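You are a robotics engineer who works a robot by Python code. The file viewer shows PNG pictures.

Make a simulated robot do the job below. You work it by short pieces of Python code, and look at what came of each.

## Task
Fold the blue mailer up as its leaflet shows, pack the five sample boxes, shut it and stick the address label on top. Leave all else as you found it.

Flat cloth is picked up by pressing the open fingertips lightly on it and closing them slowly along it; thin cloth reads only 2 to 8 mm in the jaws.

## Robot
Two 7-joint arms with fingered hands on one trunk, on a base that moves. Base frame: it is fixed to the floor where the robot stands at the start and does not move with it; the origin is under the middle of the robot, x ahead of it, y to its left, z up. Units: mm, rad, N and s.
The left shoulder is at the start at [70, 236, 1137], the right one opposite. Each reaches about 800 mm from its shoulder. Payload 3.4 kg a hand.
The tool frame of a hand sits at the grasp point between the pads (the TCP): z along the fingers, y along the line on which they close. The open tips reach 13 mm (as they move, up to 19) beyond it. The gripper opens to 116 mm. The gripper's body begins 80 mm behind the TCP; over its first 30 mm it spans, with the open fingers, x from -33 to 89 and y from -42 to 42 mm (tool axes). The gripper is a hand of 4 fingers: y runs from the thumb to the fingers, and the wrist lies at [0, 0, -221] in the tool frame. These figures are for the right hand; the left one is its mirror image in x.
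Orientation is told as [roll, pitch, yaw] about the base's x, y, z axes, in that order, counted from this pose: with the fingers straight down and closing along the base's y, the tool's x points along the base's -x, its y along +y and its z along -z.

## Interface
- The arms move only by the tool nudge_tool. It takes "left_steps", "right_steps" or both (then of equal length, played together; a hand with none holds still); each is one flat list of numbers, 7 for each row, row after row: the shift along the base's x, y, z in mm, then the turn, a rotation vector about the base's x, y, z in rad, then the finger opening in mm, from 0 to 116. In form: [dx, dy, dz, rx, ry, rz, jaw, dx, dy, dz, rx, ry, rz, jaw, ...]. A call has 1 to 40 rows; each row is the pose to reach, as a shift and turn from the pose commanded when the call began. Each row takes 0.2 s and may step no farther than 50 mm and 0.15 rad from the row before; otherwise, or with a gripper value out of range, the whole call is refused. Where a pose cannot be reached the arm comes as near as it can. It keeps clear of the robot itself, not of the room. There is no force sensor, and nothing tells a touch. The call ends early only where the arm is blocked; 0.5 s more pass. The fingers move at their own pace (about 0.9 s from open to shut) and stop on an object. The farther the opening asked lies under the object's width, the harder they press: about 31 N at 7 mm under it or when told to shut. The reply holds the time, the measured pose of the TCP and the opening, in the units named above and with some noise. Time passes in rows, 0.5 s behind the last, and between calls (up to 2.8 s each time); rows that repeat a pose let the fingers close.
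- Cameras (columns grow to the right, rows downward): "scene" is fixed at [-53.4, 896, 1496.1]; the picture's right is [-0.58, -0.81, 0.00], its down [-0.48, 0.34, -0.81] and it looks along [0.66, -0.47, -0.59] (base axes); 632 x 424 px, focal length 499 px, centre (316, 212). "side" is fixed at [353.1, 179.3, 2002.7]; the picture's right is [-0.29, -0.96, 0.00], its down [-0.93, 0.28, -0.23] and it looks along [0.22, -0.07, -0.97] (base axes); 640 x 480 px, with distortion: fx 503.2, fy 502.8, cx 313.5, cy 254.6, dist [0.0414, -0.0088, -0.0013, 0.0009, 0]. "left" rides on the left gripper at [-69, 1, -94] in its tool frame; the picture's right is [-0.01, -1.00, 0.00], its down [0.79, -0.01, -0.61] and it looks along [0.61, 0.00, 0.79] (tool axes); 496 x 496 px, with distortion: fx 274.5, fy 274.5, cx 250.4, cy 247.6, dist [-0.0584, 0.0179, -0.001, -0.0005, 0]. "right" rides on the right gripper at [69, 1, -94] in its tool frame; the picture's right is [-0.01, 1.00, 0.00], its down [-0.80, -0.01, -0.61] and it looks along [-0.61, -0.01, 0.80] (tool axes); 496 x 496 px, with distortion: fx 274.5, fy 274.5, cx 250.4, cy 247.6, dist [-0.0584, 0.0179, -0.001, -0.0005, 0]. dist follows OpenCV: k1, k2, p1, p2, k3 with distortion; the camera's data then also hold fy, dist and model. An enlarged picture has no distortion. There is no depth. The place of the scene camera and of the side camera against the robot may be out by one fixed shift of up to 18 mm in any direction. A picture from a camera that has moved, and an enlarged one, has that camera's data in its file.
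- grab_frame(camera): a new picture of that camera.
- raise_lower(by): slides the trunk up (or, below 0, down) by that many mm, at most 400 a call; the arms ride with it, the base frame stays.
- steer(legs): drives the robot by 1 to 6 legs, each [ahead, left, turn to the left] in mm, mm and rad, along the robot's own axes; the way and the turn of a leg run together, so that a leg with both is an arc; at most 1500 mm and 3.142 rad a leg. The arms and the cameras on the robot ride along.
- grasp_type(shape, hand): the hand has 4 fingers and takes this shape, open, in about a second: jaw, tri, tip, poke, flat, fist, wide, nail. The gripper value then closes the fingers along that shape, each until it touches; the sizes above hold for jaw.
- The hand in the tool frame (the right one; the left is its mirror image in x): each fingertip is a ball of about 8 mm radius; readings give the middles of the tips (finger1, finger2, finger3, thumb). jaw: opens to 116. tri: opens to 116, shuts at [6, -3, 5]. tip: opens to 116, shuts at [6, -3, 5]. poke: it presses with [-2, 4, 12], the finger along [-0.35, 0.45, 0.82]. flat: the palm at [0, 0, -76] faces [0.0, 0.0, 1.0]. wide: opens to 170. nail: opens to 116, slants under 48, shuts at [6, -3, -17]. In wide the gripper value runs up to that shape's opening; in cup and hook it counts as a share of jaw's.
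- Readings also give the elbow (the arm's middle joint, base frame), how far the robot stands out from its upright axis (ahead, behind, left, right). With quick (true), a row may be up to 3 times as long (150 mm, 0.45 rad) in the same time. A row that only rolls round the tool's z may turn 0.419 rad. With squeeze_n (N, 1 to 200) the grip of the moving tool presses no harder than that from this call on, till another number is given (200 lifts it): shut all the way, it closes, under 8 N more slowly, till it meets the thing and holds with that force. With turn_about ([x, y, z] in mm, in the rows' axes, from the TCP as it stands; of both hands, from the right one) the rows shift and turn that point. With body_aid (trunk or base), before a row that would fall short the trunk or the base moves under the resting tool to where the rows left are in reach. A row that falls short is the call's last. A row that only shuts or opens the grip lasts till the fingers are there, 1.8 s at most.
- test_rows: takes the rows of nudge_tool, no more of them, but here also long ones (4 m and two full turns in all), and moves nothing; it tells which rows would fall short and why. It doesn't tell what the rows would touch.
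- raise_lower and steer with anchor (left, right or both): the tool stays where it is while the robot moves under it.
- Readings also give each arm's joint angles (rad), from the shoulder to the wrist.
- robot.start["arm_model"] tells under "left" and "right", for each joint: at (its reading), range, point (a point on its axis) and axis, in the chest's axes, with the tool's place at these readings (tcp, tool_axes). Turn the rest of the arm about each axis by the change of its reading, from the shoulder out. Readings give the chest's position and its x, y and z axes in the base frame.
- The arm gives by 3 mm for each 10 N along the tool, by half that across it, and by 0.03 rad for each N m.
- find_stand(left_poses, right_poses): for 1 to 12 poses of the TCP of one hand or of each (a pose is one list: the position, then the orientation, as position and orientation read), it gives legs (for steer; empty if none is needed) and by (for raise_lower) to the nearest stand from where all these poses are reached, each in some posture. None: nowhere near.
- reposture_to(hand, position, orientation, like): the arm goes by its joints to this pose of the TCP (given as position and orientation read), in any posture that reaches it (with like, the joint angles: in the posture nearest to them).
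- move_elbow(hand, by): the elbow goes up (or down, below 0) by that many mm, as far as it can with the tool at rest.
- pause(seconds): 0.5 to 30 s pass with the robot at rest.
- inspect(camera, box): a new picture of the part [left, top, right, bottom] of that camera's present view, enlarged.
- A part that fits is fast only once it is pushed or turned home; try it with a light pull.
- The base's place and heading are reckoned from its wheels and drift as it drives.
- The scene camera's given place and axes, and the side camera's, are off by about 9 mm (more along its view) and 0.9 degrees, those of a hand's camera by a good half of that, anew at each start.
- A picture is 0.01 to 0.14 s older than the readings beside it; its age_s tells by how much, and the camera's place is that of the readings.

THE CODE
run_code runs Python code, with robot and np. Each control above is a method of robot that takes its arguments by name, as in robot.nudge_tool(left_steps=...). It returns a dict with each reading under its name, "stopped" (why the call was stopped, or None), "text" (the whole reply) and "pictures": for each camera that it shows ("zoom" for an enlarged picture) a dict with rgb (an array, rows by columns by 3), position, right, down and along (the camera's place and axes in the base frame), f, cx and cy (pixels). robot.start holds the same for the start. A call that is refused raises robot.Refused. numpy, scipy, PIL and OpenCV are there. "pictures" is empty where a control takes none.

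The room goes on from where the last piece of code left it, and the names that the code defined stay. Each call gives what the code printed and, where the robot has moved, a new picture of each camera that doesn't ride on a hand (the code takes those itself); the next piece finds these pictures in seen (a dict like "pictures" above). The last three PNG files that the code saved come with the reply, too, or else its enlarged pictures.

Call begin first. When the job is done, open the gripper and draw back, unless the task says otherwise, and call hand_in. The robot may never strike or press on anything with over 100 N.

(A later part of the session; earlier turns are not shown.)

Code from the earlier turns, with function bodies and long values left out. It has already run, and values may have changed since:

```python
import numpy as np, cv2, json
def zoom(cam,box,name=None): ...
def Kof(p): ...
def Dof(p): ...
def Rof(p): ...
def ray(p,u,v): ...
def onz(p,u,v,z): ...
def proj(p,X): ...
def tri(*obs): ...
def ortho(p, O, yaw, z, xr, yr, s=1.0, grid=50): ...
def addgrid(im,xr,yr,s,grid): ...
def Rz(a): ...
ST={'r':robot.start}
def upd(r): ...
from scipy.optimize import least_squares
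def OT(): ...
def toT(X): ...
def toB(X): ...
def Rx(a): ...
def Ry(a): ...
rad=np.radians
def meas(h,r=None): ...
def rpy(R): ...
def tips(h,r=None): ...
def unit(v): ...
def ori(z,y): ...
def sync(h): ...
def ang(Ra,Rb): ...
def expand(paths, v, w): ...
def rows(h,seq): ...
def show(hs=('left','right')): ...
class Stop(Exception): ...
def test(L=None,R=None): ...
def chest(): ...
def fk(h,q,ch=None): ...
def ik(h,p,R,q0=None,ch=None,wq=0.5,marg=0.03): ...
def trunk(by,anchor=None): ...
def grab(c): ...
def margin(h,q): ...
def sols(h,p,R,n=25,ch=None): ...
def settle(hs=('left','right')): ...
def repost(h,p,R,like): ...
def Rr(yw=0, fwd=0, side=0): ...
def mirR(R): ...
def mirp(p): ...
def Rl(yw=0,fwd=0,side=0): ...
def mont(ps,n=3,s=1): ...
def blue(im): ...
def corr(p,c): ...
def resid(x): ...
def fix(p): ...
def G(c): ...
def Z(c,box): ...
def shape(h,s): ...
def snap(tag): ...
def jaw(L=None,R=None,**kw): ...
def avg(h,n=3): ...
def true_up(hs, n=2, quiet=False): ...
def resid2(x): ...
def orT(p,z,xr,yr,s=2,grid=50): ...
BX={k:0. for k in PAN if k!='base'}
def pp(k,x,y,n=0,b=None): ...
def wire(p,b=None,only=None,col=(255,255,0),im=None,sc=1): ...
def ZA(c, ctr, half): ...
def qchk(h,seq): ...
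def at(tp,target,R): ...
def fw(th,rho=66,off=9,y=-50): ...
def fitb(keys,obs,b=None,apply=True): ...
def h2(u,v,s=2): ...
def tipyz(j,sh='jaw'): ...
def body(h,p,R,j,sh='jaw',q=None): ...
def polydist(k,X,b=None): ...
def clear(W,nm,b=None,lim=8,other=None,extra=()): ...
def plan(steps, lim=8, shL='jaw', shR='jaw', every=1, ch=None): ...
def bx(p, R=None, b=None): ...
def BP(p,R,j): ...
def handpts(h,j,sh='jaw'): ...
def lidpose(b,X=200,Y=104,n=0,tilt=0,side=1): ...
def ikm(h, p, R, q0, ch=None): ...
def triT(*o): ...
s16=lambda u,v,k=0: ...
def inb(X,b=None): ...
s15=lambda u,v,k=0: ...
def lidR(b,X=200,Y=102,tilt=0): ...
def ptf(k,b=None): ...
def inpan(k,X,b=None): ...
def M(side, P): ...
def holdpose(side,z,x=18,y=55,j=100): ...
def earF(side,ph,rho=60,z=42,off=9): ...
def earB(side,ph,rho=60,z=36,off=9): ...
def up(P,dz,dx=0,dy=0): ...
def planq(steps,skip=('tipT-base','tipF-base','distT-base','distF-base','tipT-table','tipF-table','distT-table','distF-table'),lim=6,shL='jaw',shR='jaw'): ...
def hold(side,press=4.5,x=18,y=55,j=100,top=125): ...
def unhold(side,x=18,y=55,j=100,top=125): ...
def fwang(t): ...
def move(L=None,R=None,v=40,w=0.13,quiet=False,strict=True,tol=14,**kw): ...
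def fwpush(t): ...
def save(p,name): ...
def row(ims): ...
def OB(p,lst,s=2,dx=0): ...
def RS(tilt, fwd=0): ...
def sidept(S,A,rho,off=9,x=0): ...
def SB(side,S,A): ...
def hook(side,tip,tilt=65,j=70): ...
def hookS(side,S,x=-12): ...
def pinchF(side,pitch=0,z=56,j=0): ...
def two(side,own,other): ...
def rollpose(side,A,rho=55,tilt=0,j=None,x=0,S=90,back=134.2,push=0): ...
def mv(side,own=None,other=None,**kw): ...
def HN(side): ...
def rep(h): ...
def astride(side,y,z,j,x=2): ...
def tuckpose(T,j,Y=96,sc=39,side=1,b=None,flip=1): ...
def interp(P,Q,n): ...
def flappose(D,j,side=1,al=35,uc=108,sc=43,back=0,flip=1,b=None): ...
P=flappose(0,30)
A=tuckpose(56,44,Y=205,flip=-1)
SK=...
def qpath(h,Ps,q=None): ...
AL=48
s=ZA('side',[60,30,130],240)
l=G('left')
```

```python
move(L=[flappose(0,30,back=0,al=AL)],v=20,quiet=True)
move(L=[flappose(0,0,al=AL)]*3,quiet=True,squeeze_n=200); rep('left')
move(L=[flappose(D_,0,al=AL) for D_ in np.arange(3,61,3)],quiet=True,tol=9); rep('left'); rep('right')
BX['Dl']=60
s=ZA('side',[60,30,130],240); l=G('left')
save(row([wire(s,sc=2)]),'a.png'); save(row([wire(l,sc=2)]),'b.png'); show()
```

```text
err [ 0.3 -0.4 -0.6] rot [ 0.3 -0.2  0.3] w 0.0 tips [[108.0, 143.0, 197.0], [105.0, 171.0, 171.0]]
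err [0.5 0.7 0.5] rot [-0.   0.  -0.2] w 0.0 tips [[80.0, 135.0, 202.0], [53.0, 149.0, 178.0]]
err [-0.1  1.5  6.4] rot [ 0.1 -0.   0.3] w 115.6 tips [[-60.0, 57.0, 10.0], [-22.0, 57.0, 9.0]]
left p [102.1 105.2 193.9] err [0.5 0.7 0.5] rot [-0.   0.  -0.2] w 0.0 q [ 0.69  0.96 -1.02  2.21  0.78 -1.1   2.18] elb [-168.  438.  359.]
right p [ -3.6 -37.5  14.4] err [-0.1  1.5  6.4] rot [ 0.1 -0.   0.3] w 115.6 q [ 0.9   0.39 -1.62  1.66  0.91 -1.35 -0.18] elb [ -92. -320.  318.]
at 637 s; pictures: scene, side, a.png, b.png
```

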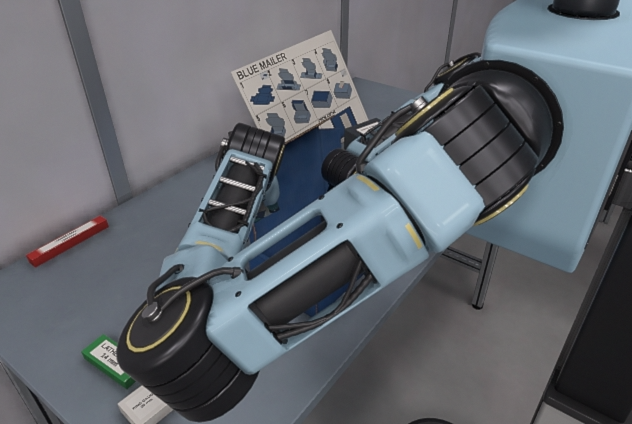

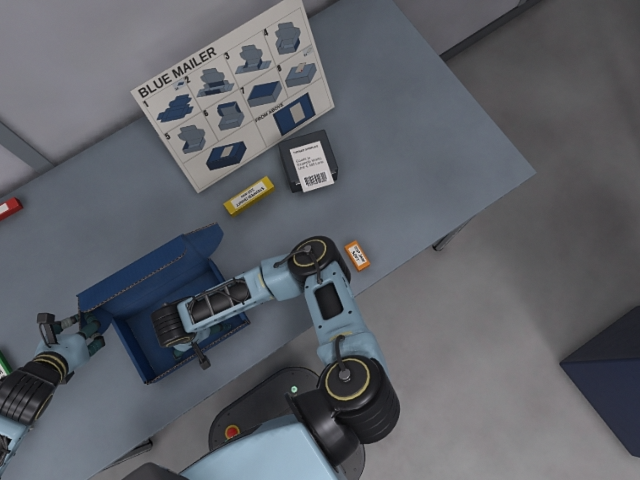

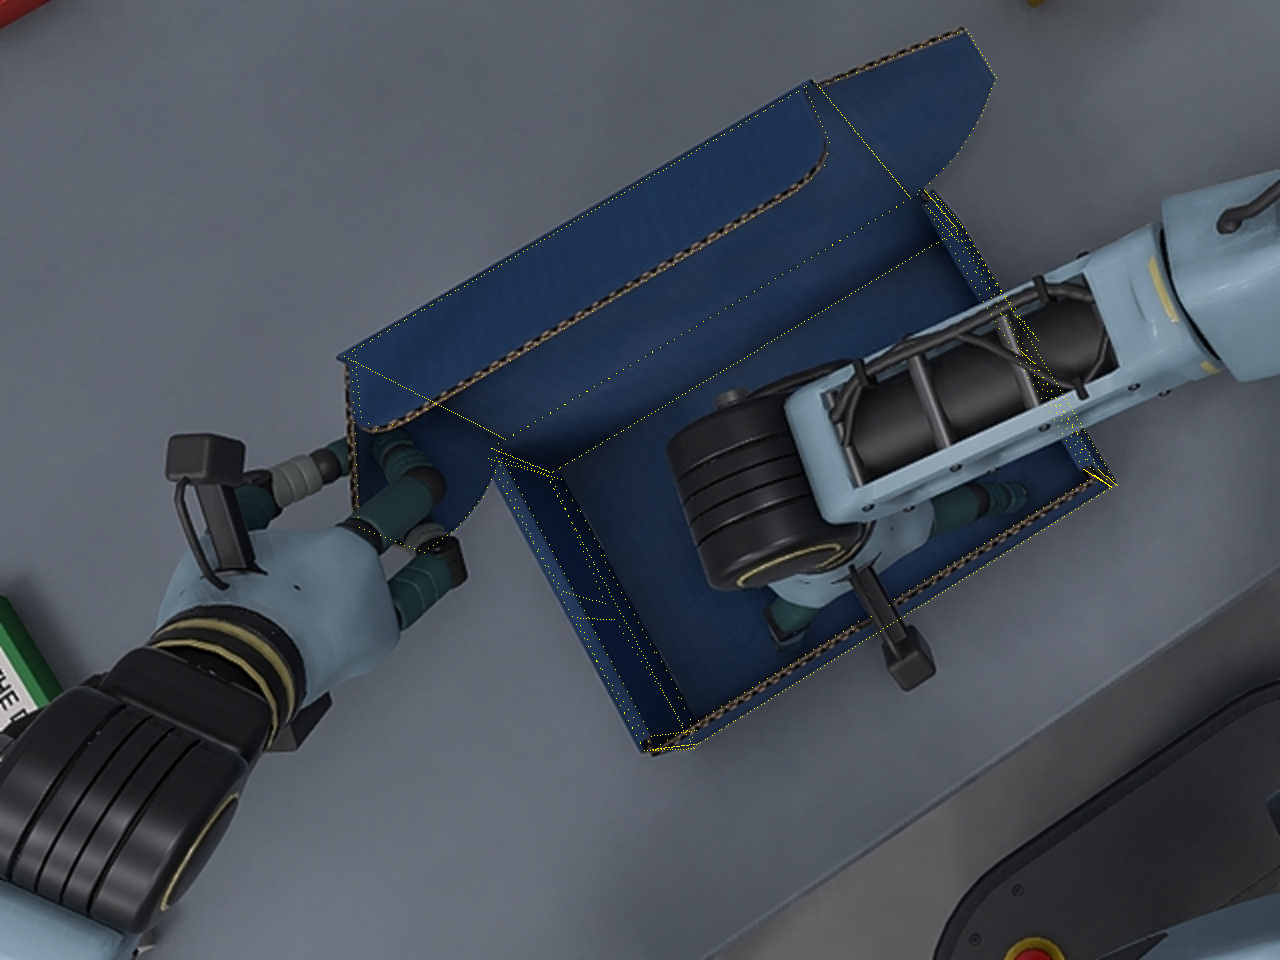

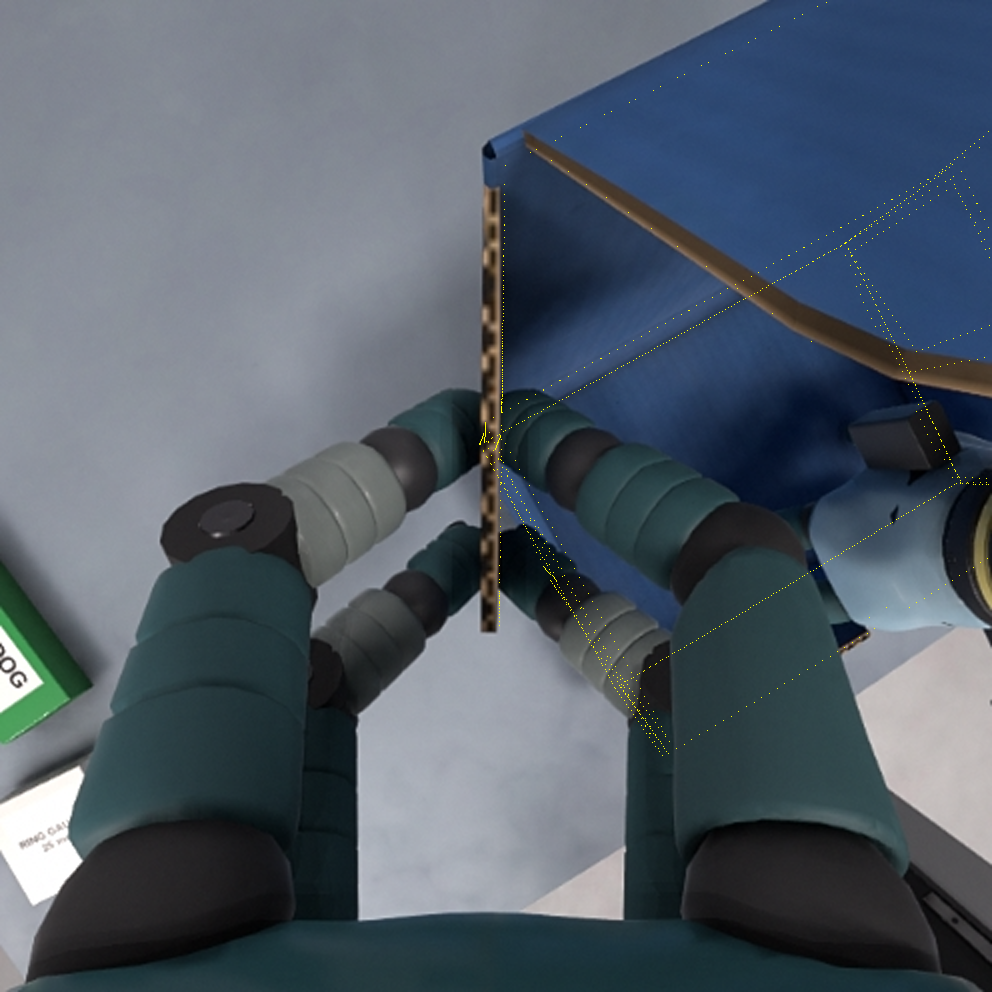

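```python
move(L=[flappose(D_,0,al=AL) for D_ in np.arange(62,89,2)],quiet=True,tol=9); rep('left'); rep('right')
BX['Dl']=88; s0=ZA('side',[60,30,130],240); w0=wire(s0,sc=1)
move(L=[flappose(D_,0,al=AL) for D_ in np.arange(85,51,-3)],quiet=True,tol=9); rep('left')
move(L=[flappose(52,40,al=AL)]*3,quiet=True); rep('left')
BX['Dl']=52
s=ZA('side',[60,30,130],240); l=G('left')
save(row([w0,wire(s,sc=1)]),'a.png'); save(row([wire(l,sc=2)]),'b.png'); show()
```

```text
err [ 0.9 -0.9 -0.6] rot [-0.  -0.2 -0.2] w 0.0 tips [[73.0, 121.0, 201.0], [42.0, 122.0, 179.0]]
err [0.2 1.4 6.1] rot [0.  0.1 0.1] w 115.7 tips [[-59.0, 57.0, 9.0], [-22.0, 57.0, 9.0]]
err [-0.9 -3.2  1.5] rot [-0.1 -0.2 -0.1] w 0.0 tips [[82.0, 134.0, 202.0], [56.0, 151.0, 179.0]]
err [-0.2 -2.  -0.3] rot [-0.2 -0.3 -0.1] w 40.0 tips [[95.0, 151.0, 198.0], [71.0, 169.0, 175.0]]
left p [105.1 107.7 192.7] err [-0.2 -2.  -0.3] rot [-0.2 -0.3 -0.1] w 40.0 q [ 0.71  1.   -1.02  2.16  0.94 -1.    1.96] elb [-171.  448.  365.]
right p [ -2.9 -39.6  13.9] err [ 0.6 -0.6  5.9] rot [-0.1  0.1  0.1] w 115.9 q [ 0.9   0.39 -1.62  1.66  0.91 -1.35 -0.18] elb [ -87. -320.  319.]
at 645 s; pictures: scene, side, a.png, b.png
```

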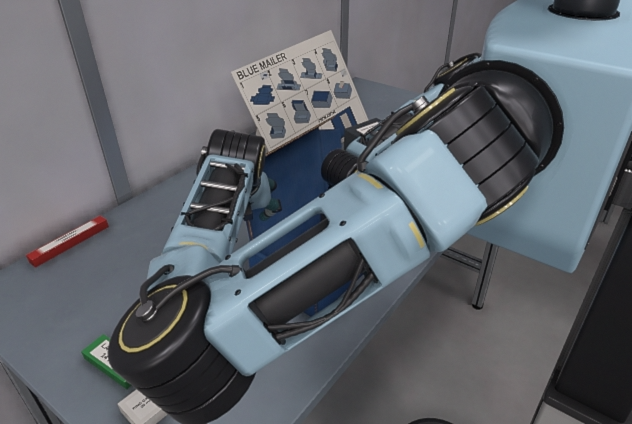

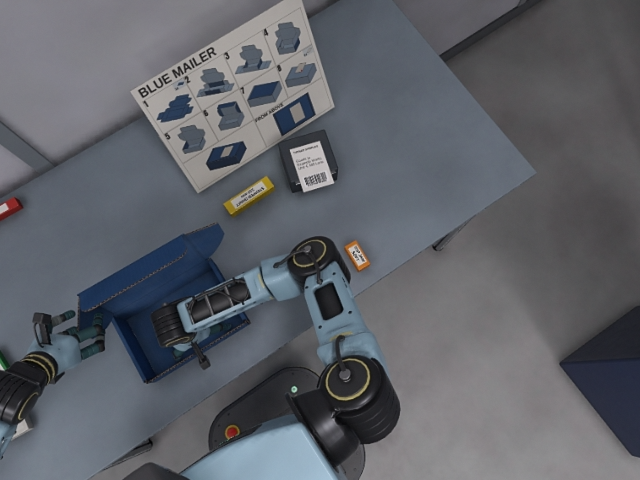

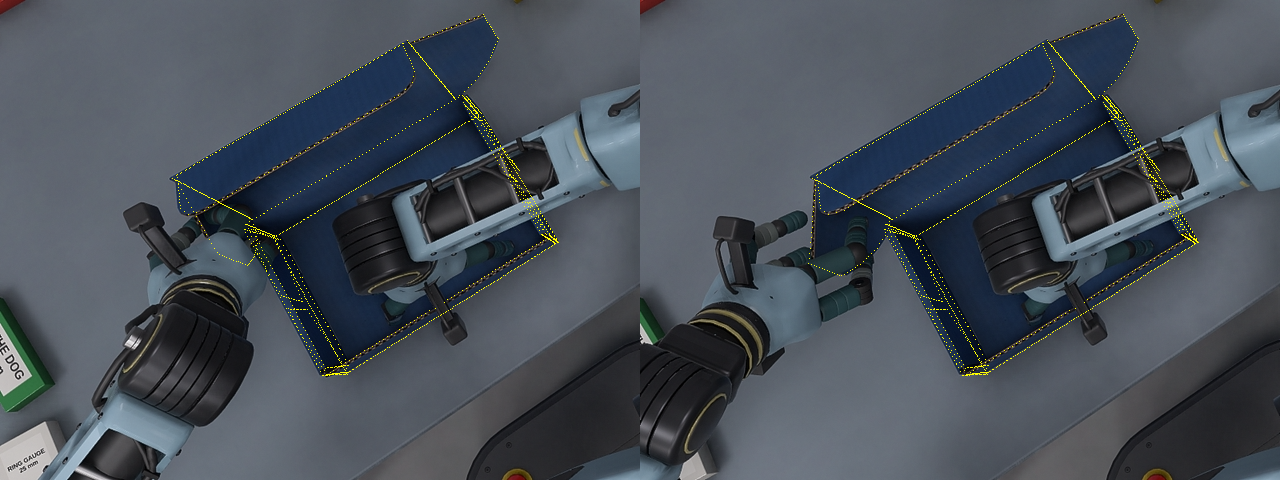

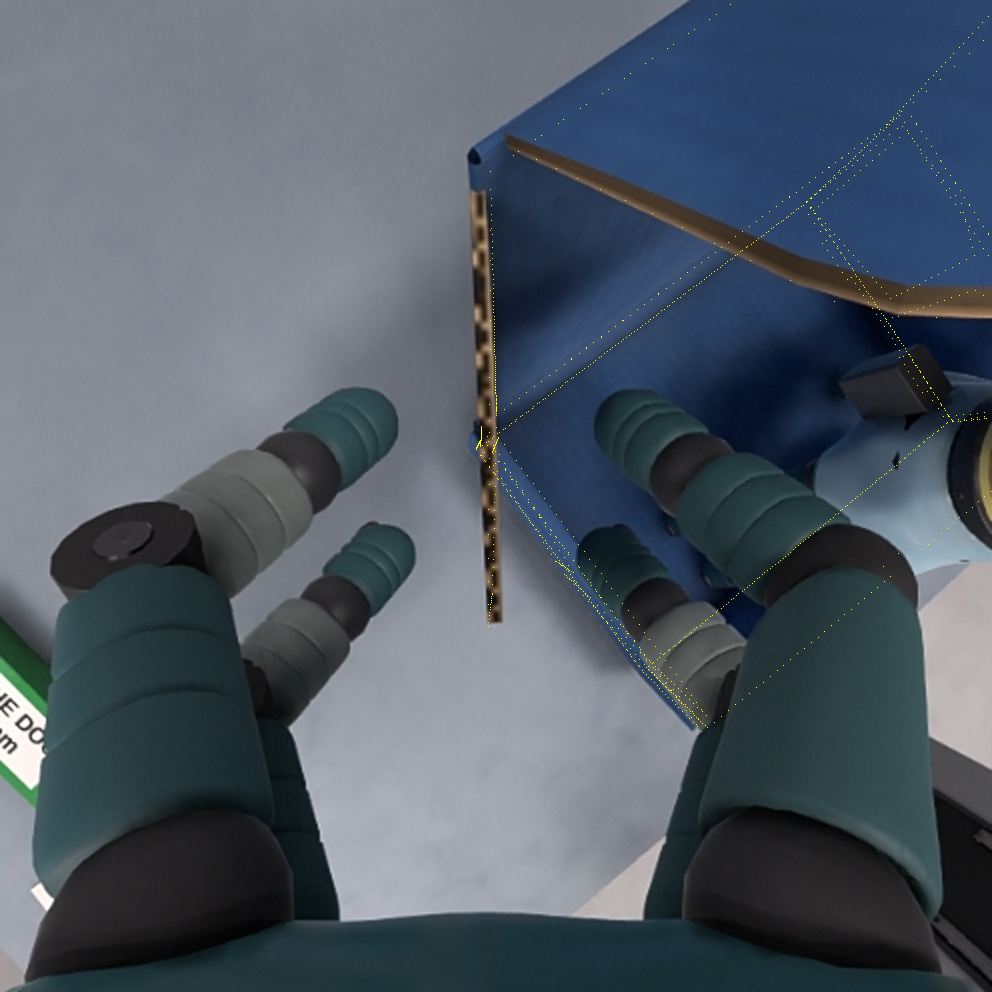

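```python
BX['Dl']=55
L1=[flappose(52,40,al=AL,back=70),astride(1,215,130,60,x=-30)]
R1=[holdpose(-1,22,-40,10,116),holdpose(-1,45,-38,10,90),holdpose(-1,115,-30,10,60),holdpose(-1,125,-20,230,50)]
R2=[flappose(0,44,side=-1,back=95,al=AL),flappose(0,44,side=-1,back=62,al=AL)]
L2=[holdpose(1,115,-32,120,60),holdpose(1,115,-32,10,70),holdpose(1,45,-38,10,100),holdpose(1,22,-40,10,116)]
planq([(p,None,None) for p in [L1[0]]+interp(L1[0],L1[1],4)]+[(None,p,None) for p in R1+interp(R1[-1],R2[0],4)+[R2[1]]]+[(p,None,None) for p in L2]+[(None,flappose(D_,0,side=-1,al=AL),{'Dr':D_}) for D_ in (0,30,60,75,88)],lim=10,skip=SK)
print(L1[1][1].round(2),L2[0][1].round(2))
```

```text
0 l  e0 m0.18 q7 2.0 {}
1 l  e0 m0.31 q7 1.1 {}
2 l  e0 m0.42 q7 0.5 {}
3 l  e0 m0.45 q7 -0.0 {}
4 l  e0 m0.40 q7 -0.5 {}
5 r  e0 m0.64 q7 -0.2 {}
6 r  e0 m0.60 q7 -0.2 {}
7 r  e0 m0.59 q7 -0.1 {}
8 r  e0 m0.40 q7 -0.6 {}
9 r  e0 m0.62 q7 -0.4 {}
10 r  e0 m0.61 q7 -0.3 {}
11 r  e0 m0.60 q7 -0.0 {}
12 r  e0 m0.63 q7 0.3 {}
13 r  e0 m0.65 q7 0.3 {}
14 l  e0 m0.53 q7 -0.2 {}
15 l  e0 m0.60 q7 -0.1 {}
16 l  e0 m0.63 q7 -0.1 {}
17 l  e0 m0.61 q7 -0.1 {}
18 r {'Dr': 0} e0 m0.68 q7 0.3 {}
19 r {'Dr': 30} e0 m0.57 q7 1.1 {}
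20 r {'Dr': 60} e0 m0.25 q7 2.3 {}
21 r {'Dr': 75} e0 m0.20 q7 2.4 {}
22 r {'Dr': 88} e0 m0.22 q7 2.5 {}
[[ 1.   -0.03  0.  ]
 [-0.03 -1.    0.  ]
 [ 0.    0.   -1.  ]] [[ 1.   -0.03  0.  ]
 [-0.03 -1.    0.  ]
 [ 0.    0.   -1.  ]]
at 645 s; pictures: none, as the robot has not moved
```

```python
move(L=[L1[0]],v=25,quiet=True); move(L=[L1[1]],v=35,w=0.11,quiet=True)
move(R=R1[:1],v=10,quiet=True); move(R=R1[1:]+R2,v=40,quiet=True)
move(L=L2,v=40,quiet=True); true_up(('left','right'),1,True)
move(L=[holdpose(1,8,-40,10,116)],v=8,quiet=True); show()
s=ZA('side',[60,-60,130],240); r=G('right')
save(row([wire(s,sc=2)]),'a.png'); save(row([wire(r,sc=2)]),'b.png')
```

```text
left p [ -1.6 -18.3  12.1] err [1.2 0.7 4.1] rot [ 0. -0.  0.] w 115.8 q [ 0.83  0.24 -1.54  1.54  0.85 -1.41 -0.26] elb [-90. 267. 304.]
right p [ 133.1 -235.5  234.3] err [-1.9  0.1  0. ] rot [ 0.  -0.1 -0. ] w 44.2 q [ 1.11  1.04 -1.19  1.45  2.08 -1.35  0.34] elb [-147. -464.  422.]
at 665 s; pictures: scene, side, a.png, b.png
```

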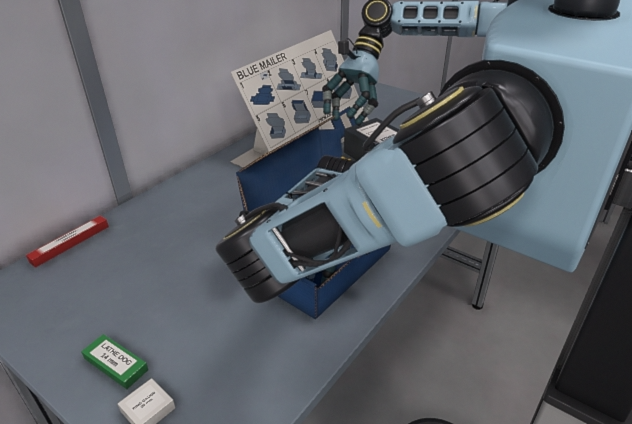

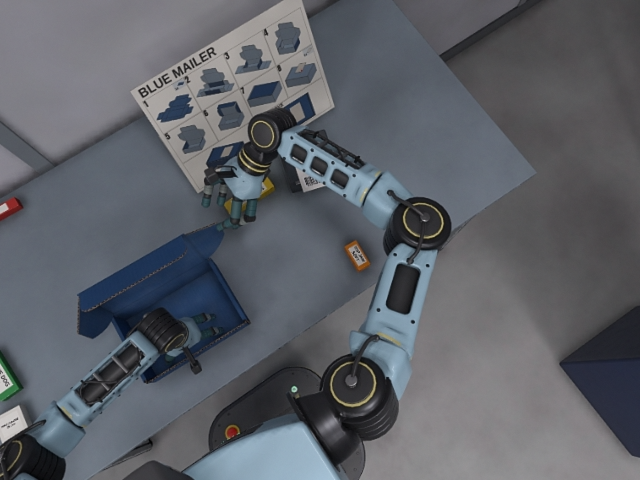

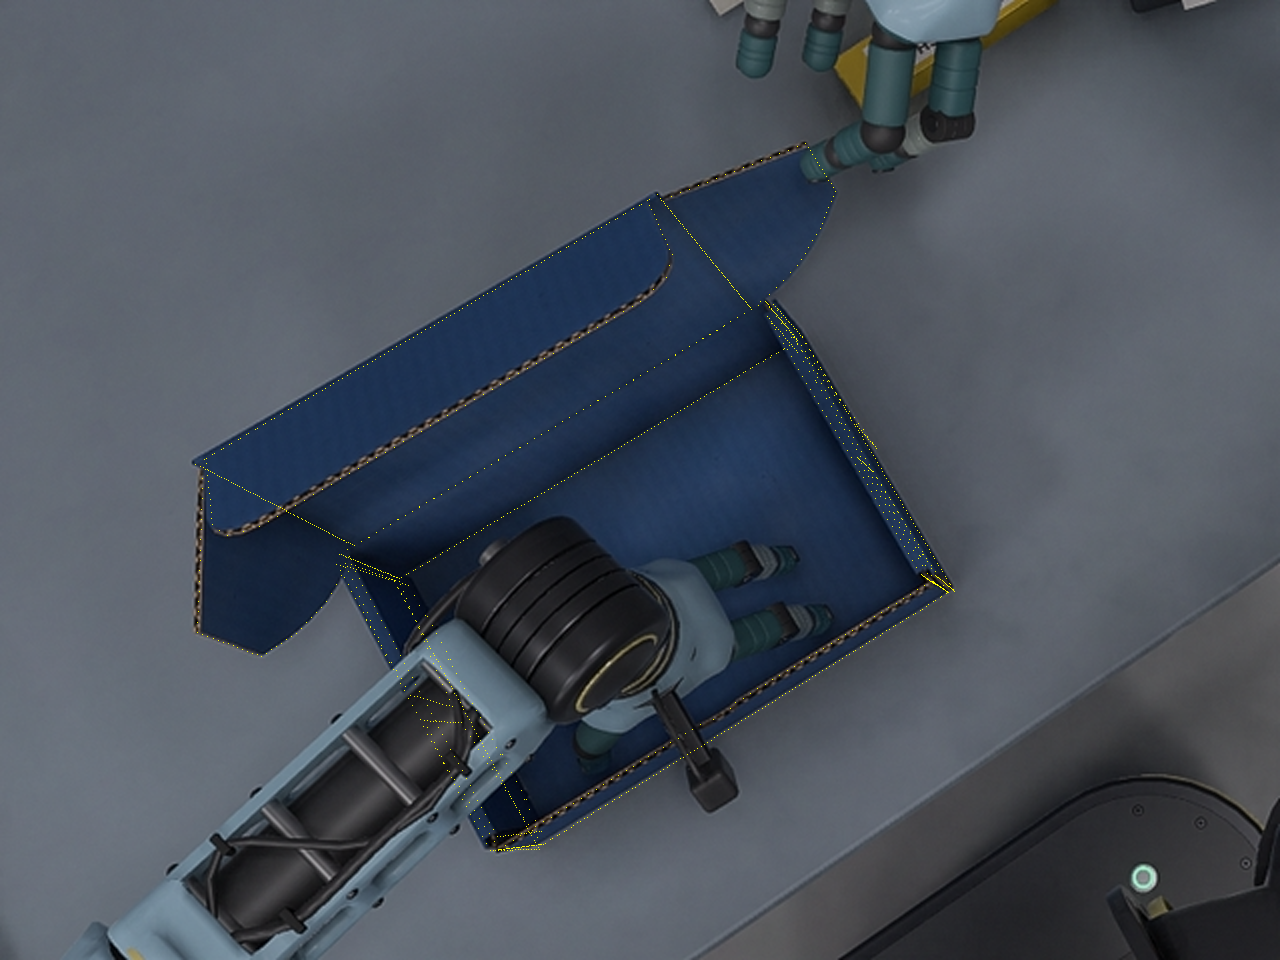

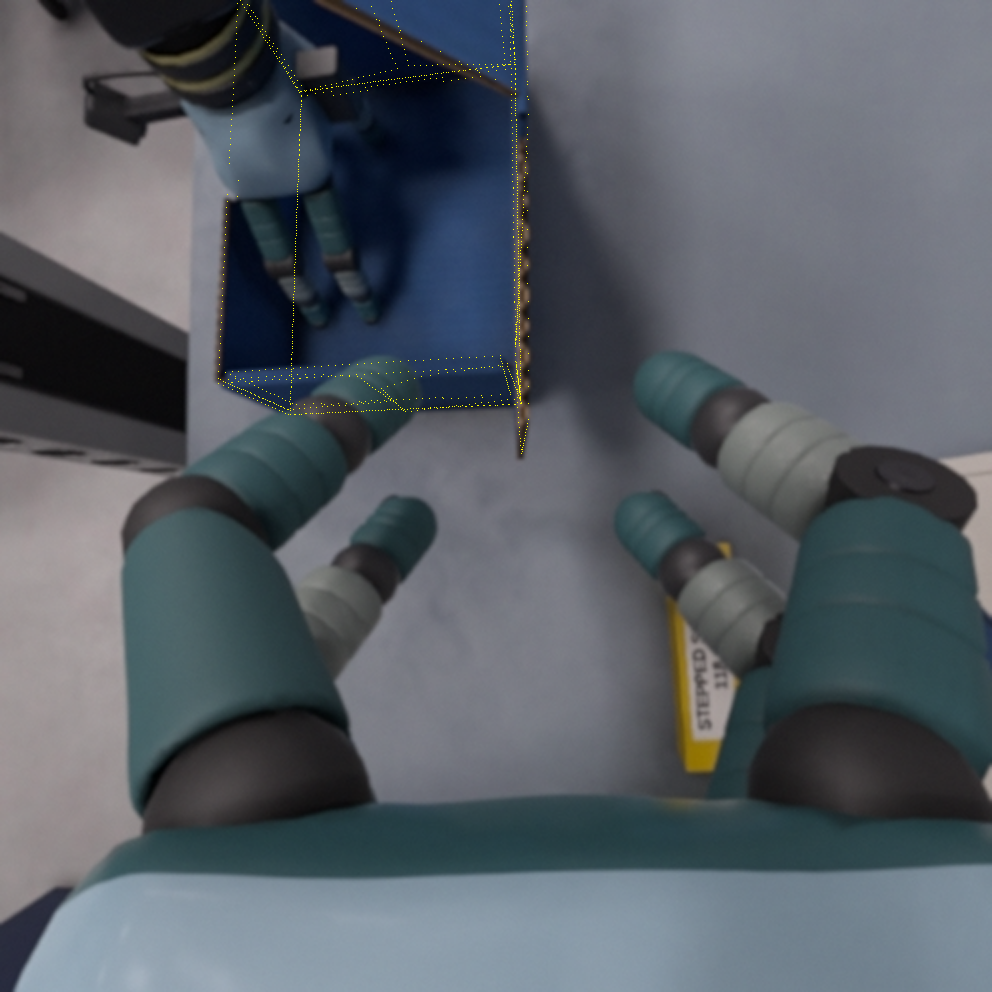

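```python
FP=lambda D_,j,back=0: flappose(D_,j,side=-1,al=AL,back=back)
move(R=[FP(0,30)],v=20,quiet=True)
move(R=[FP(0,0)]*3,quiet=True,squeeze_n=200); rep('right')
move(R=[FP(D_,0) for D_ in np.arange(3,61,3)],quiet=True,tol=9); rep('right'); rep('left')
move(R=[FP(D_,0) for D_ in np.arange(62,89,2)],quiet=True,tol=9); rep('right'); rep('left')
BX['Dr']=88; s0=ZA('side',[60,-60,130],240); w0=wire(s0,sc=1)
move(R=[FP(D_,0) for D_ in np.arange(85,54,-3)],quiet=True,tol=9); rep('right')
move(R=[FP(55,40)]*3,quiet=True); rep('right')
BX['Dr']=55
s=ZA('side',[60,-60,130],240); r=G('right')
save(row([w0,wire(s,sc=1)]),'a.png'); save(row([wire(r,sc=2)]),'b.png'); show()
```

```text
err [ 0.  -0.   0.6] rot [-0.1  0.1  0.1] w 1.5 tips [[107.0, -143.0, 198.0], [104.0, -172.0, 173.0]]
err [ 0.2  0.1 -1.6] rot [ 0.1 -0.2 -0.2] w 1.5 tips [[79.0, -134.0, 199.0], [52.0, -147.0, 177.0]]
err [1.5 0.6 4.2] rot [ 0.  -0.   0.1] w 114.9 tips [[-58.0, -56.0, 7.0], [-20.0, -55.0, 8.0]]
err [ 1.3 -0.6  0.1] rot [ 0.  -0.3 -0. ] w 1.5 tips [[73.0, -121.0, 202.0], [42.0, -123.0, 180.0]]
err [ 1.9 -0.2  5.9] rot [ 0.1 -0.1  0.2] w 115.4 tips [[-57.0, -57.0, 9.0], [-18.0, -56.0, 9.0]]
err [ 1.   1.4 -0.6] rot [-0.1 -0.1 -0.1] w 1.6 tips [[81.0, -134.0, 200.0], [55.0, -151.0, 178.0]]
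err [-0.4  1.3 -0.8] rot [-0.1 -0.  -0. ] w 40.7 tips [[92.0, -153.0, 198.0], [67.0, -169.0, 176.0]]
left p [ -1.  -19.4  13.6] err [ 1.8 -0.4  5.6] rot [ 0.1 -0.   0.1] w 115.2 q [ 0.83  0.24 -1.54  1.54  0.85 -1.41 -0.26] elb [-91. 266. 300.]
right p [  93.6 -171.7  192.3] err [-0.4  1.3 -0.8] rot [-0.1 -0.  -0. ] w 40.7 q [ 0.92  1.22 -1.28  2.24  0.94 -0.86  2.13] elb [-192. -488.  416.]
at 682 s; pictures: scene, side, a.png, b.png
```

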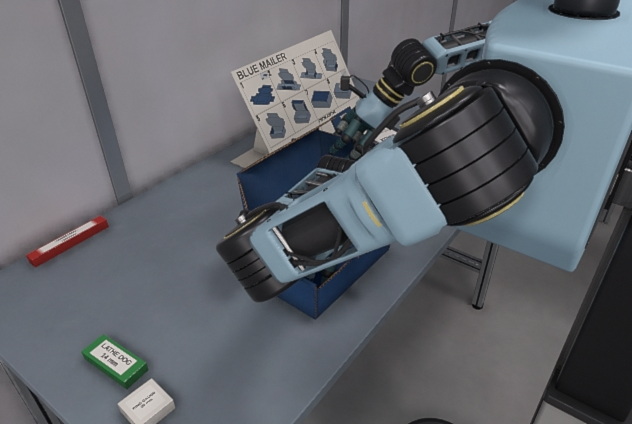

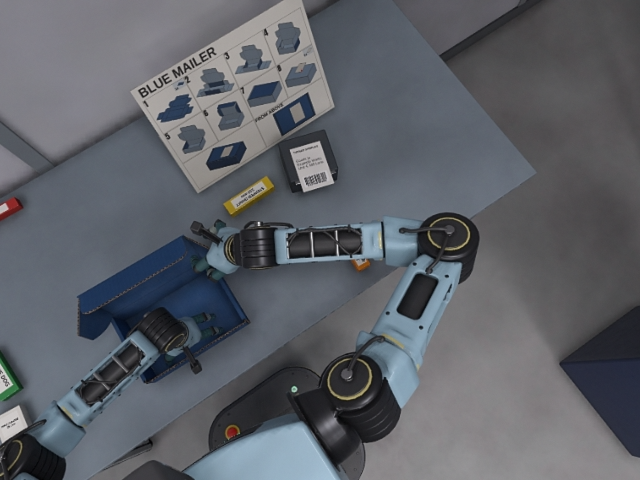

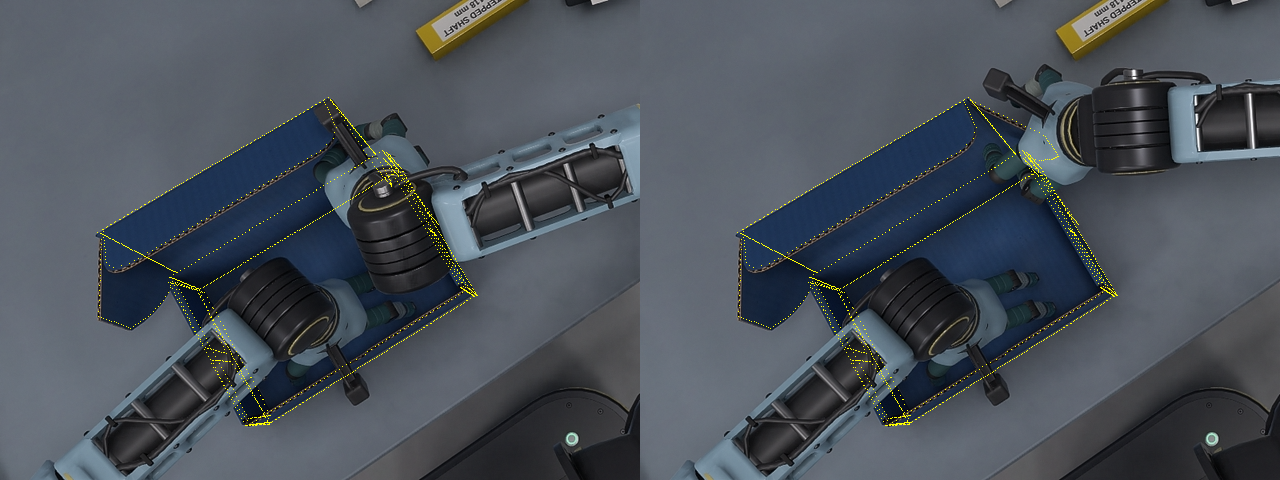

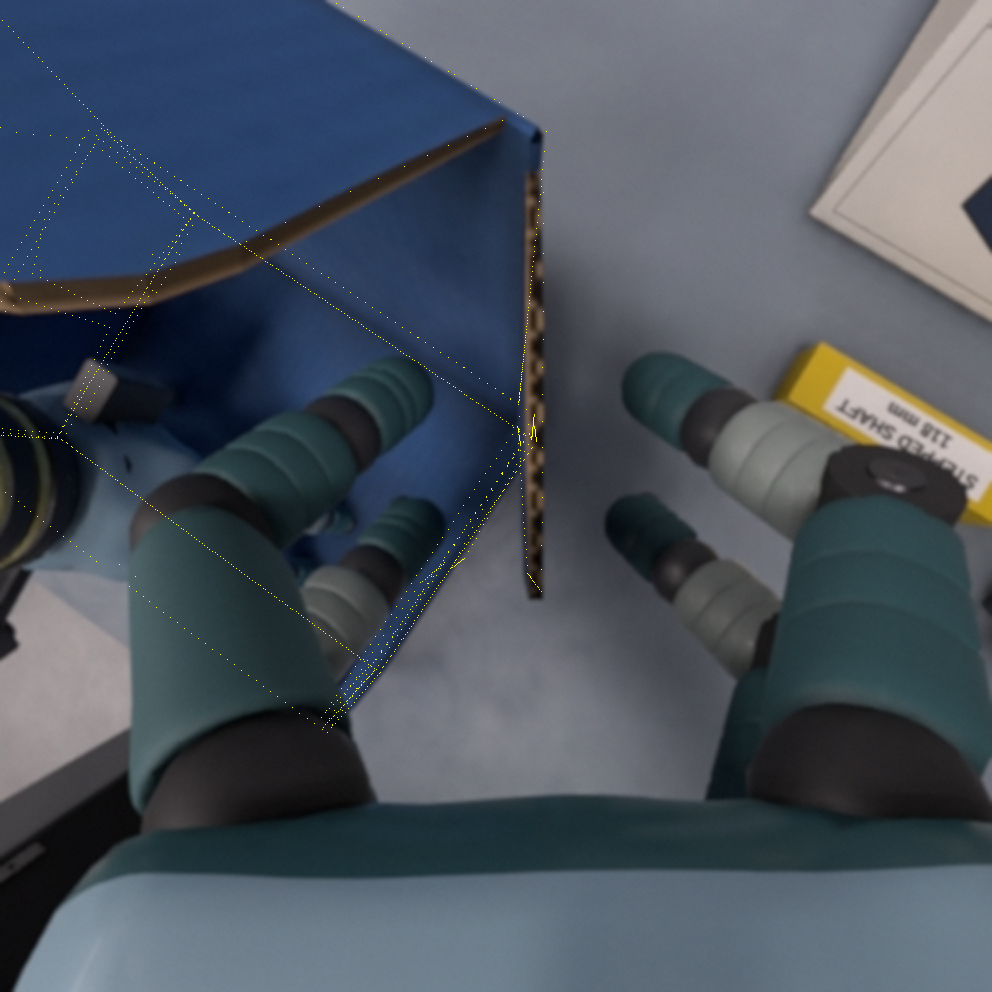

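```python
move(R=[FP(55,40,back=58)],v=25,quiet=True)
move(R=[((130,-300,140),Rr(0),116)],v=35,w=0.11,quiet=True)
move(L=[holdpose(1,22,-40,10,116)],v=10,quiet=True)
move(L=[holdpose(1,45,-38,10,90),holdpose(1,115,-32,10,60),holdpose(1,115,-32,200,60),((90,330,120),Rl(0),116)],v=40,quiet=True)
show()
l=G('left'); r=G('right')
zy=ZA('side',[216,-320,20],90); zo=ZA('side',[-60,-457,20],70); zr=ZA('side',[525,240,20],110); zr2=ZA('scene',[525,240,10],90)
save(row([cv2.resize(np.asarray(x['rgb']),None,fx=2,fy=2,interpolation=cv2.INTER_CUBIC) for x in (l,r)]),'a.png'); save(mont([zy,zo,zr,zr2],2),'b.png')
```

```text
left p [ 88.6 332.6 121.2] err [-1.4  2.6  1.2] rot [-0.1  0.2 -0. ] w 116.1 q [ 0.96  1.16 -1.26  1.74  1.3  -1.36 -1.  ] elb [-178.  469.  416.]
right p [ 130.6 -297.3  139.9] err [ 0.6  2.7 -0.1] rot [-0.   0.2  0.3] w 113.6 q [ 1.17  0.96 -1.4   1.6   1.34 -1.41 -0.94] elb [-131. -451.  418.]
at 695 s; pictures: scene, side, a.png, b.png
```

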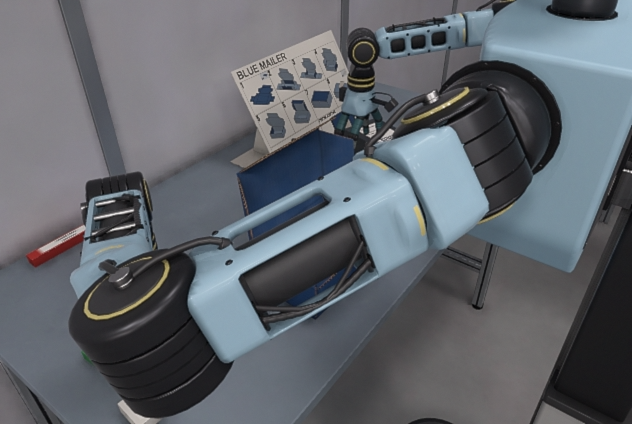

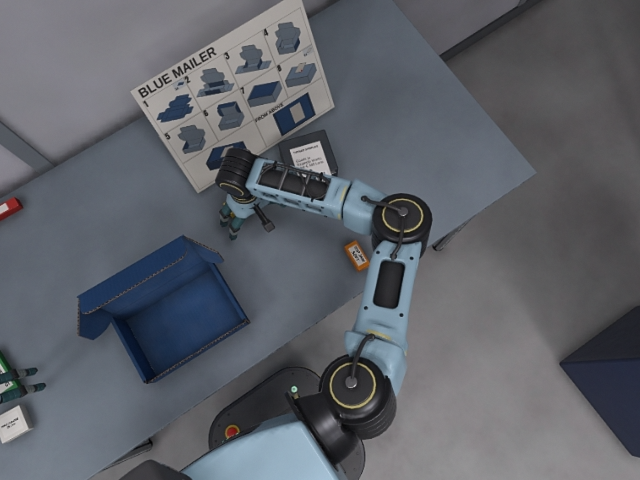

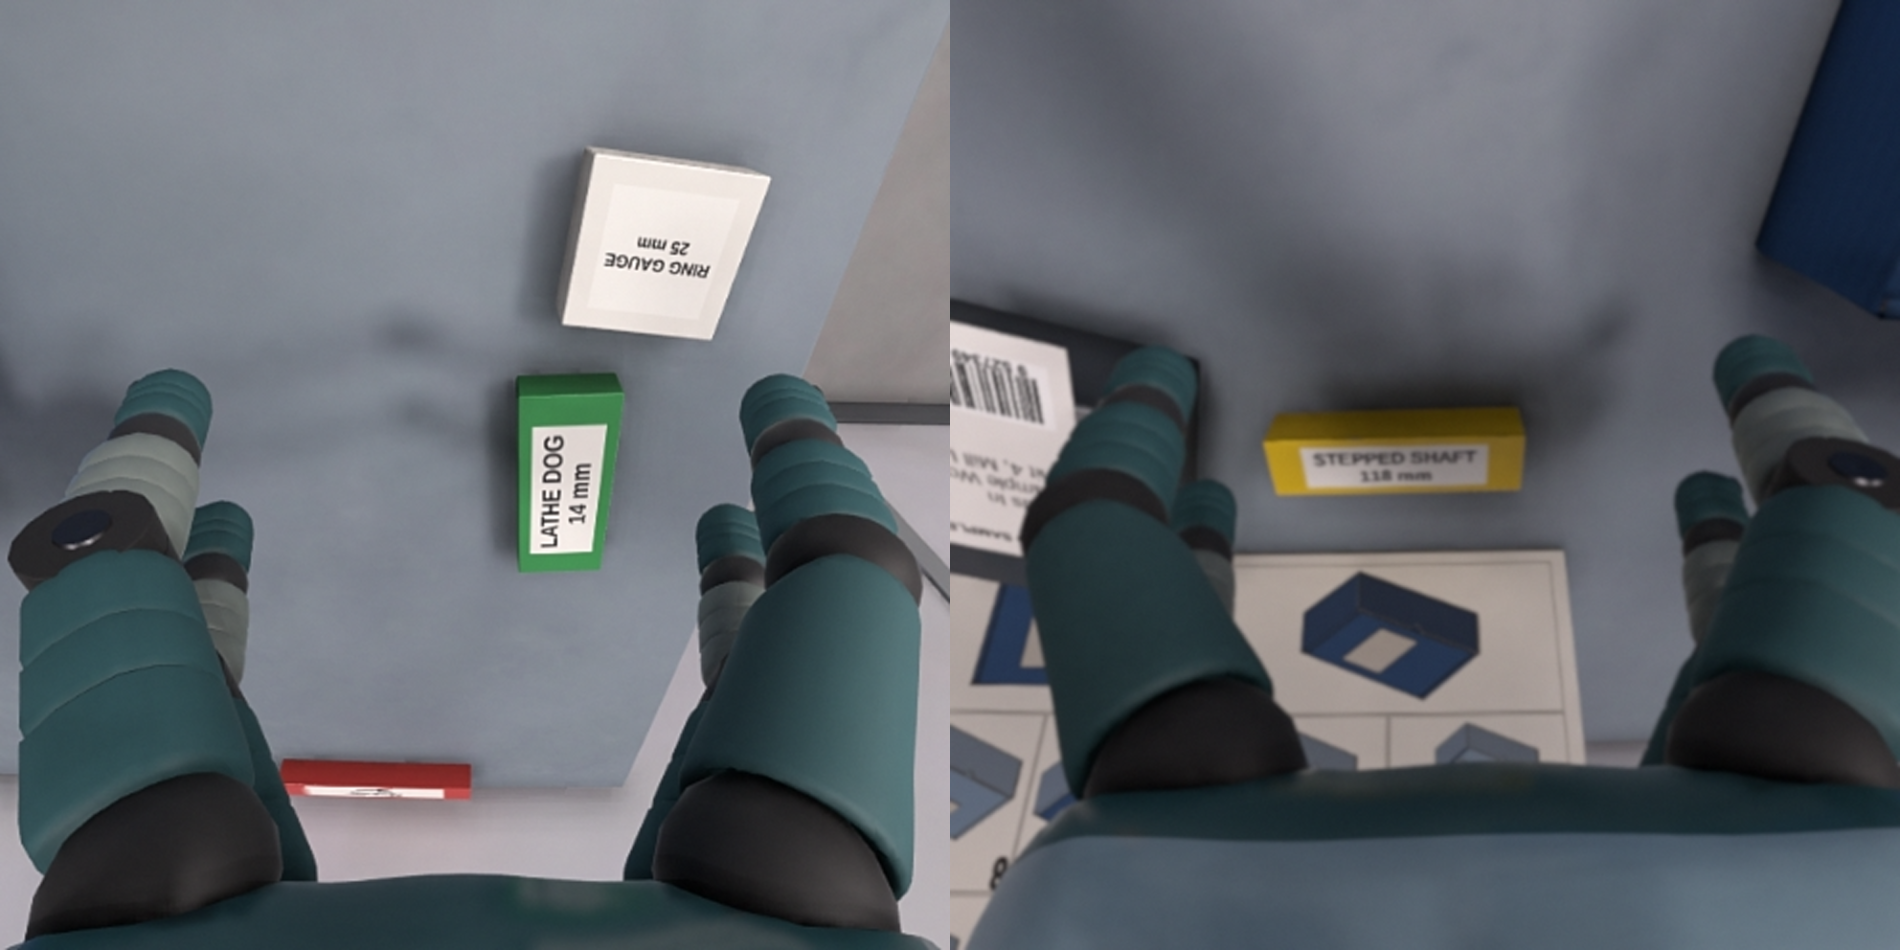

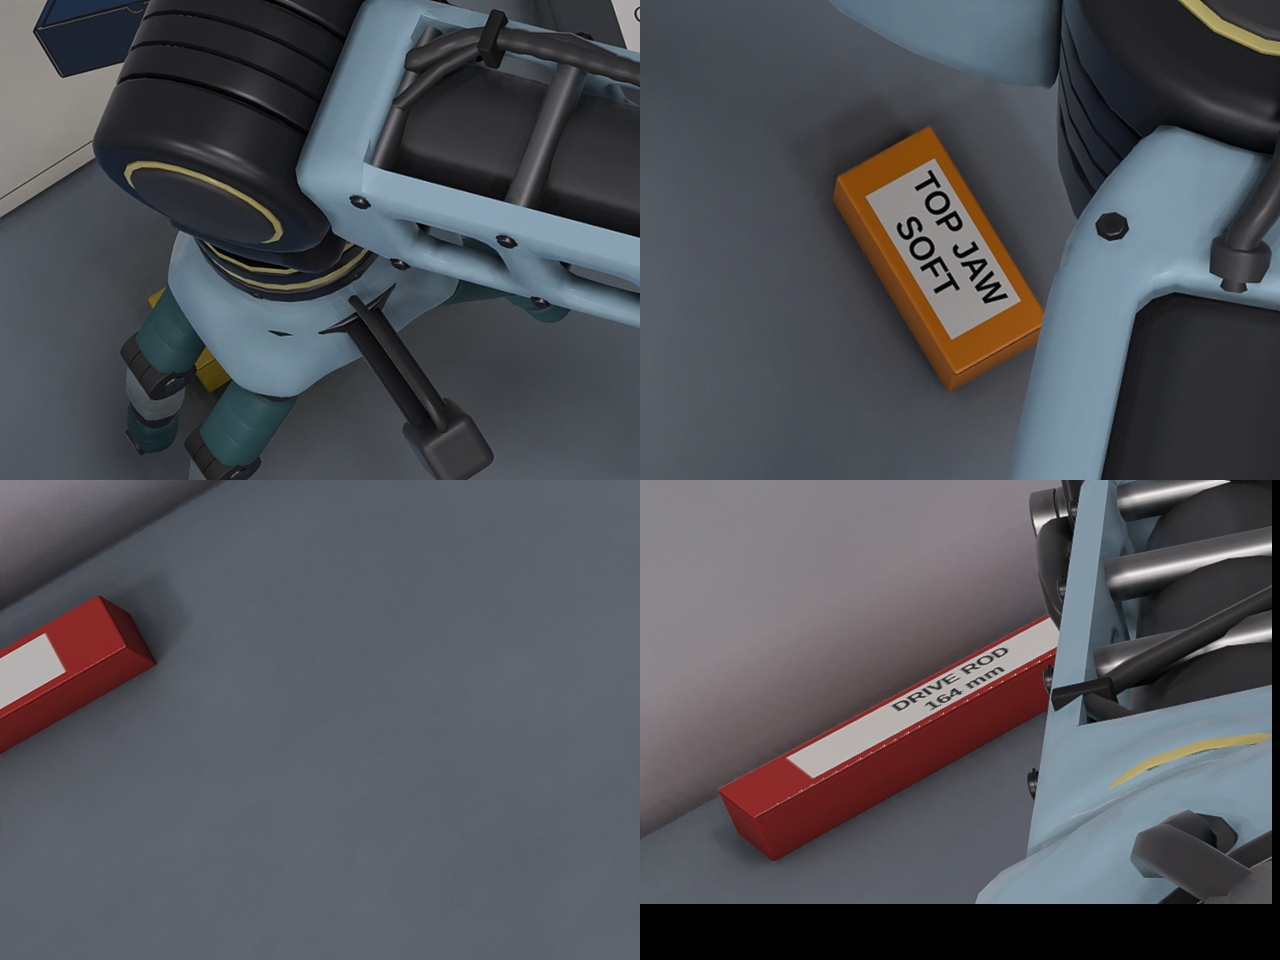

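```python
IT={'white':dict(x=61,y=398,yaw=-4,lx=57,ly=60,h=20,z=0),'green':dict(x=177,y=377,yaw=3,lx=109,ly=45,h=17,z=0),'red':dict(x=525,y=240,yaw=0,lx=28,ly=180,h=25,z=0),'yellow':dict(x=216,y=-320,yaw=0,lx=35,ly=130,h=30,z=0),'orange':dict(x=-60,y=-457,yaw=0,lx=70,ly=35,h=25,z=0)}
def icorner(it,s): return np.array([it['x'],it['y'],it['z']])+Rz(rad(it['yaw']))@np.array([s[0]*it['lx']/2,s[1]*it['ly']/2,s[2]*it['h']])
def fiti(name,obs,keys=('x','y','yaw','lx','ly','h')):
    it=IT[name]
    def f(x):
        d=dict(it); d.update(zip(keys,x)); out=[]
        for p,s_,uv in obs:
            P=toB(icorner(d,s_)); out+=list((proj(p,P)[0]-np.array(uv))*np.linalg.norm(P-p['position'])/p['f'])
        return np.r_[out,0.003*(x-np.array([it[k] for k in keys]))]
    s=least_squares(f,np.array([it[k] for k in keys],float)); it.update(zip(keys,[round(float(a),1) for a in s.x])); print(name,it,'resid',np.abs(s.fun[:2*len(obs)]).max().round(1))
def OI(p,lst,s=1,dx=0,dy=0): return [(p,k,h2(u-dx,v-dy,s)) for k,(u,v) in lst]
def wirei(p,im,sc=1,names=None,col=(0,255,255)):
    for n in (names or IT):
        it=IT[n]
        E=[((a,b,c),(-a,b,c)) for a in (1,) for b in (1,-1) for c in (0,1)]+[((a,b,c),(a,-b,c)) for a in (1,-1) for b in (1,) for c in (0,1)]+[((a,b,0),(a,b,1)) for a in (1,-1) for b in (1,-1)]
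        for s0,s1 in E:
            a,c=icorner(it,s0),icorner(it,s1); Q=toB(a+(c-a)*np.linspace(0,1,max(2,int(np.linalg.norm(a-c)/2.5)))[:,None]); cz=(Q-p['position'])@Rof(p).T
            ok=(cz[:,2]>15)&(np.hypot(cz[:,0],cz[:,1])<1.5*cz[:,2])
            if ok.any():
                for u in (proj(p,Q[ok])+0.5)*sc-0.5:
                    if 0<=u[0]<im.shape[1]-1 and 0<=u[1]<im.shape[0]-1: im[int(round(u[1])),int(round(u[0]))]=col
    return im
def W(p,sc=1): return wirei(p,wire(p,sc=sc),sc)
S2=2*1900/1984
fiti('white',OI(l,[((-1,-1,1),(595,152)),((-1,1,1),(770,178)),((1,1,1),(711,339)),((1,-1,1),(563,324)),((-1,-1,0),(586,147))],S2))
fiti('green',OI(l,[((-1,-1,1),(519,396)),((-1,1,1),(624,392)),((1,1,1),(600,569)),((1,-1,1),(520,572)),((-1,-1,0),(517,377)),((-1,1,0),(617,373))],S2))
fiti('red',OI(zr,[((1,-1,1),(102,596)),((-1,-1,1),(127,646)),((-1,-1,0),(157,663)),((1,-1,0),(131,615))],1,0,480)+OI(zr2,[((1,1,1),(720,792)),((-1,1,1),(755,818)),((-1,1,0),(774,860)),((1,1,0),(739,833))],1,640,480))
fiti('yellow',OI(r,[((-1,-1,0),(1278,414)),((-1,1,0),(1519,407)),((-1,-1,1),(1265,441)),((-1,1,1),(1526,435)),((1,-1,1),(1277,495)),((1,1,1),(1522,490))],S2,950))
fiti('orange',OI(zo,[((1,1,1),(837,178)),((1,-1,1),(930,127)),((-1,1,1),(951,375)),((-1,1,0),(949,390)),((1,1,0),(834,198))],1,640))
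save(row([W(l,2),W(r,2)]),'a.png')
```

```text
white {'x': 64.5, 'y': 394.5, 'yaw': -4.8, 'lx': 57.1, 'ly': 59.0, 'h': 19.4, 'z': 0} resid 0.6
green {'x': 177.2, 'y': 373.8, 'yaw': 3.6, 'lx': 110.3, 'ly': 44.3, 'h': 17.0, 'z': 0} resid 0.3
red {'x': 517.8, 'y': 240.7, 'yaw': -0.6, 'lx': 24.0, 'ly': 173.0, 'h': 20.1, 'z': 0} resid 0.6
yellow {'x': 215.8, 'y': -318.6, 'yaw': 1.0, 'lx': 33.6, 'ly': 127.4, 'h': 27.0, 'z': 0} resid 0.7
orange {'x': -57.6, 'y': -450.8, 'yaw': -5.0, 'lx': 66.6, 'ly': 31.3, 'h': 21.7, 'z': 0} resid 0.7
at 695 s; pictures: a.png
```

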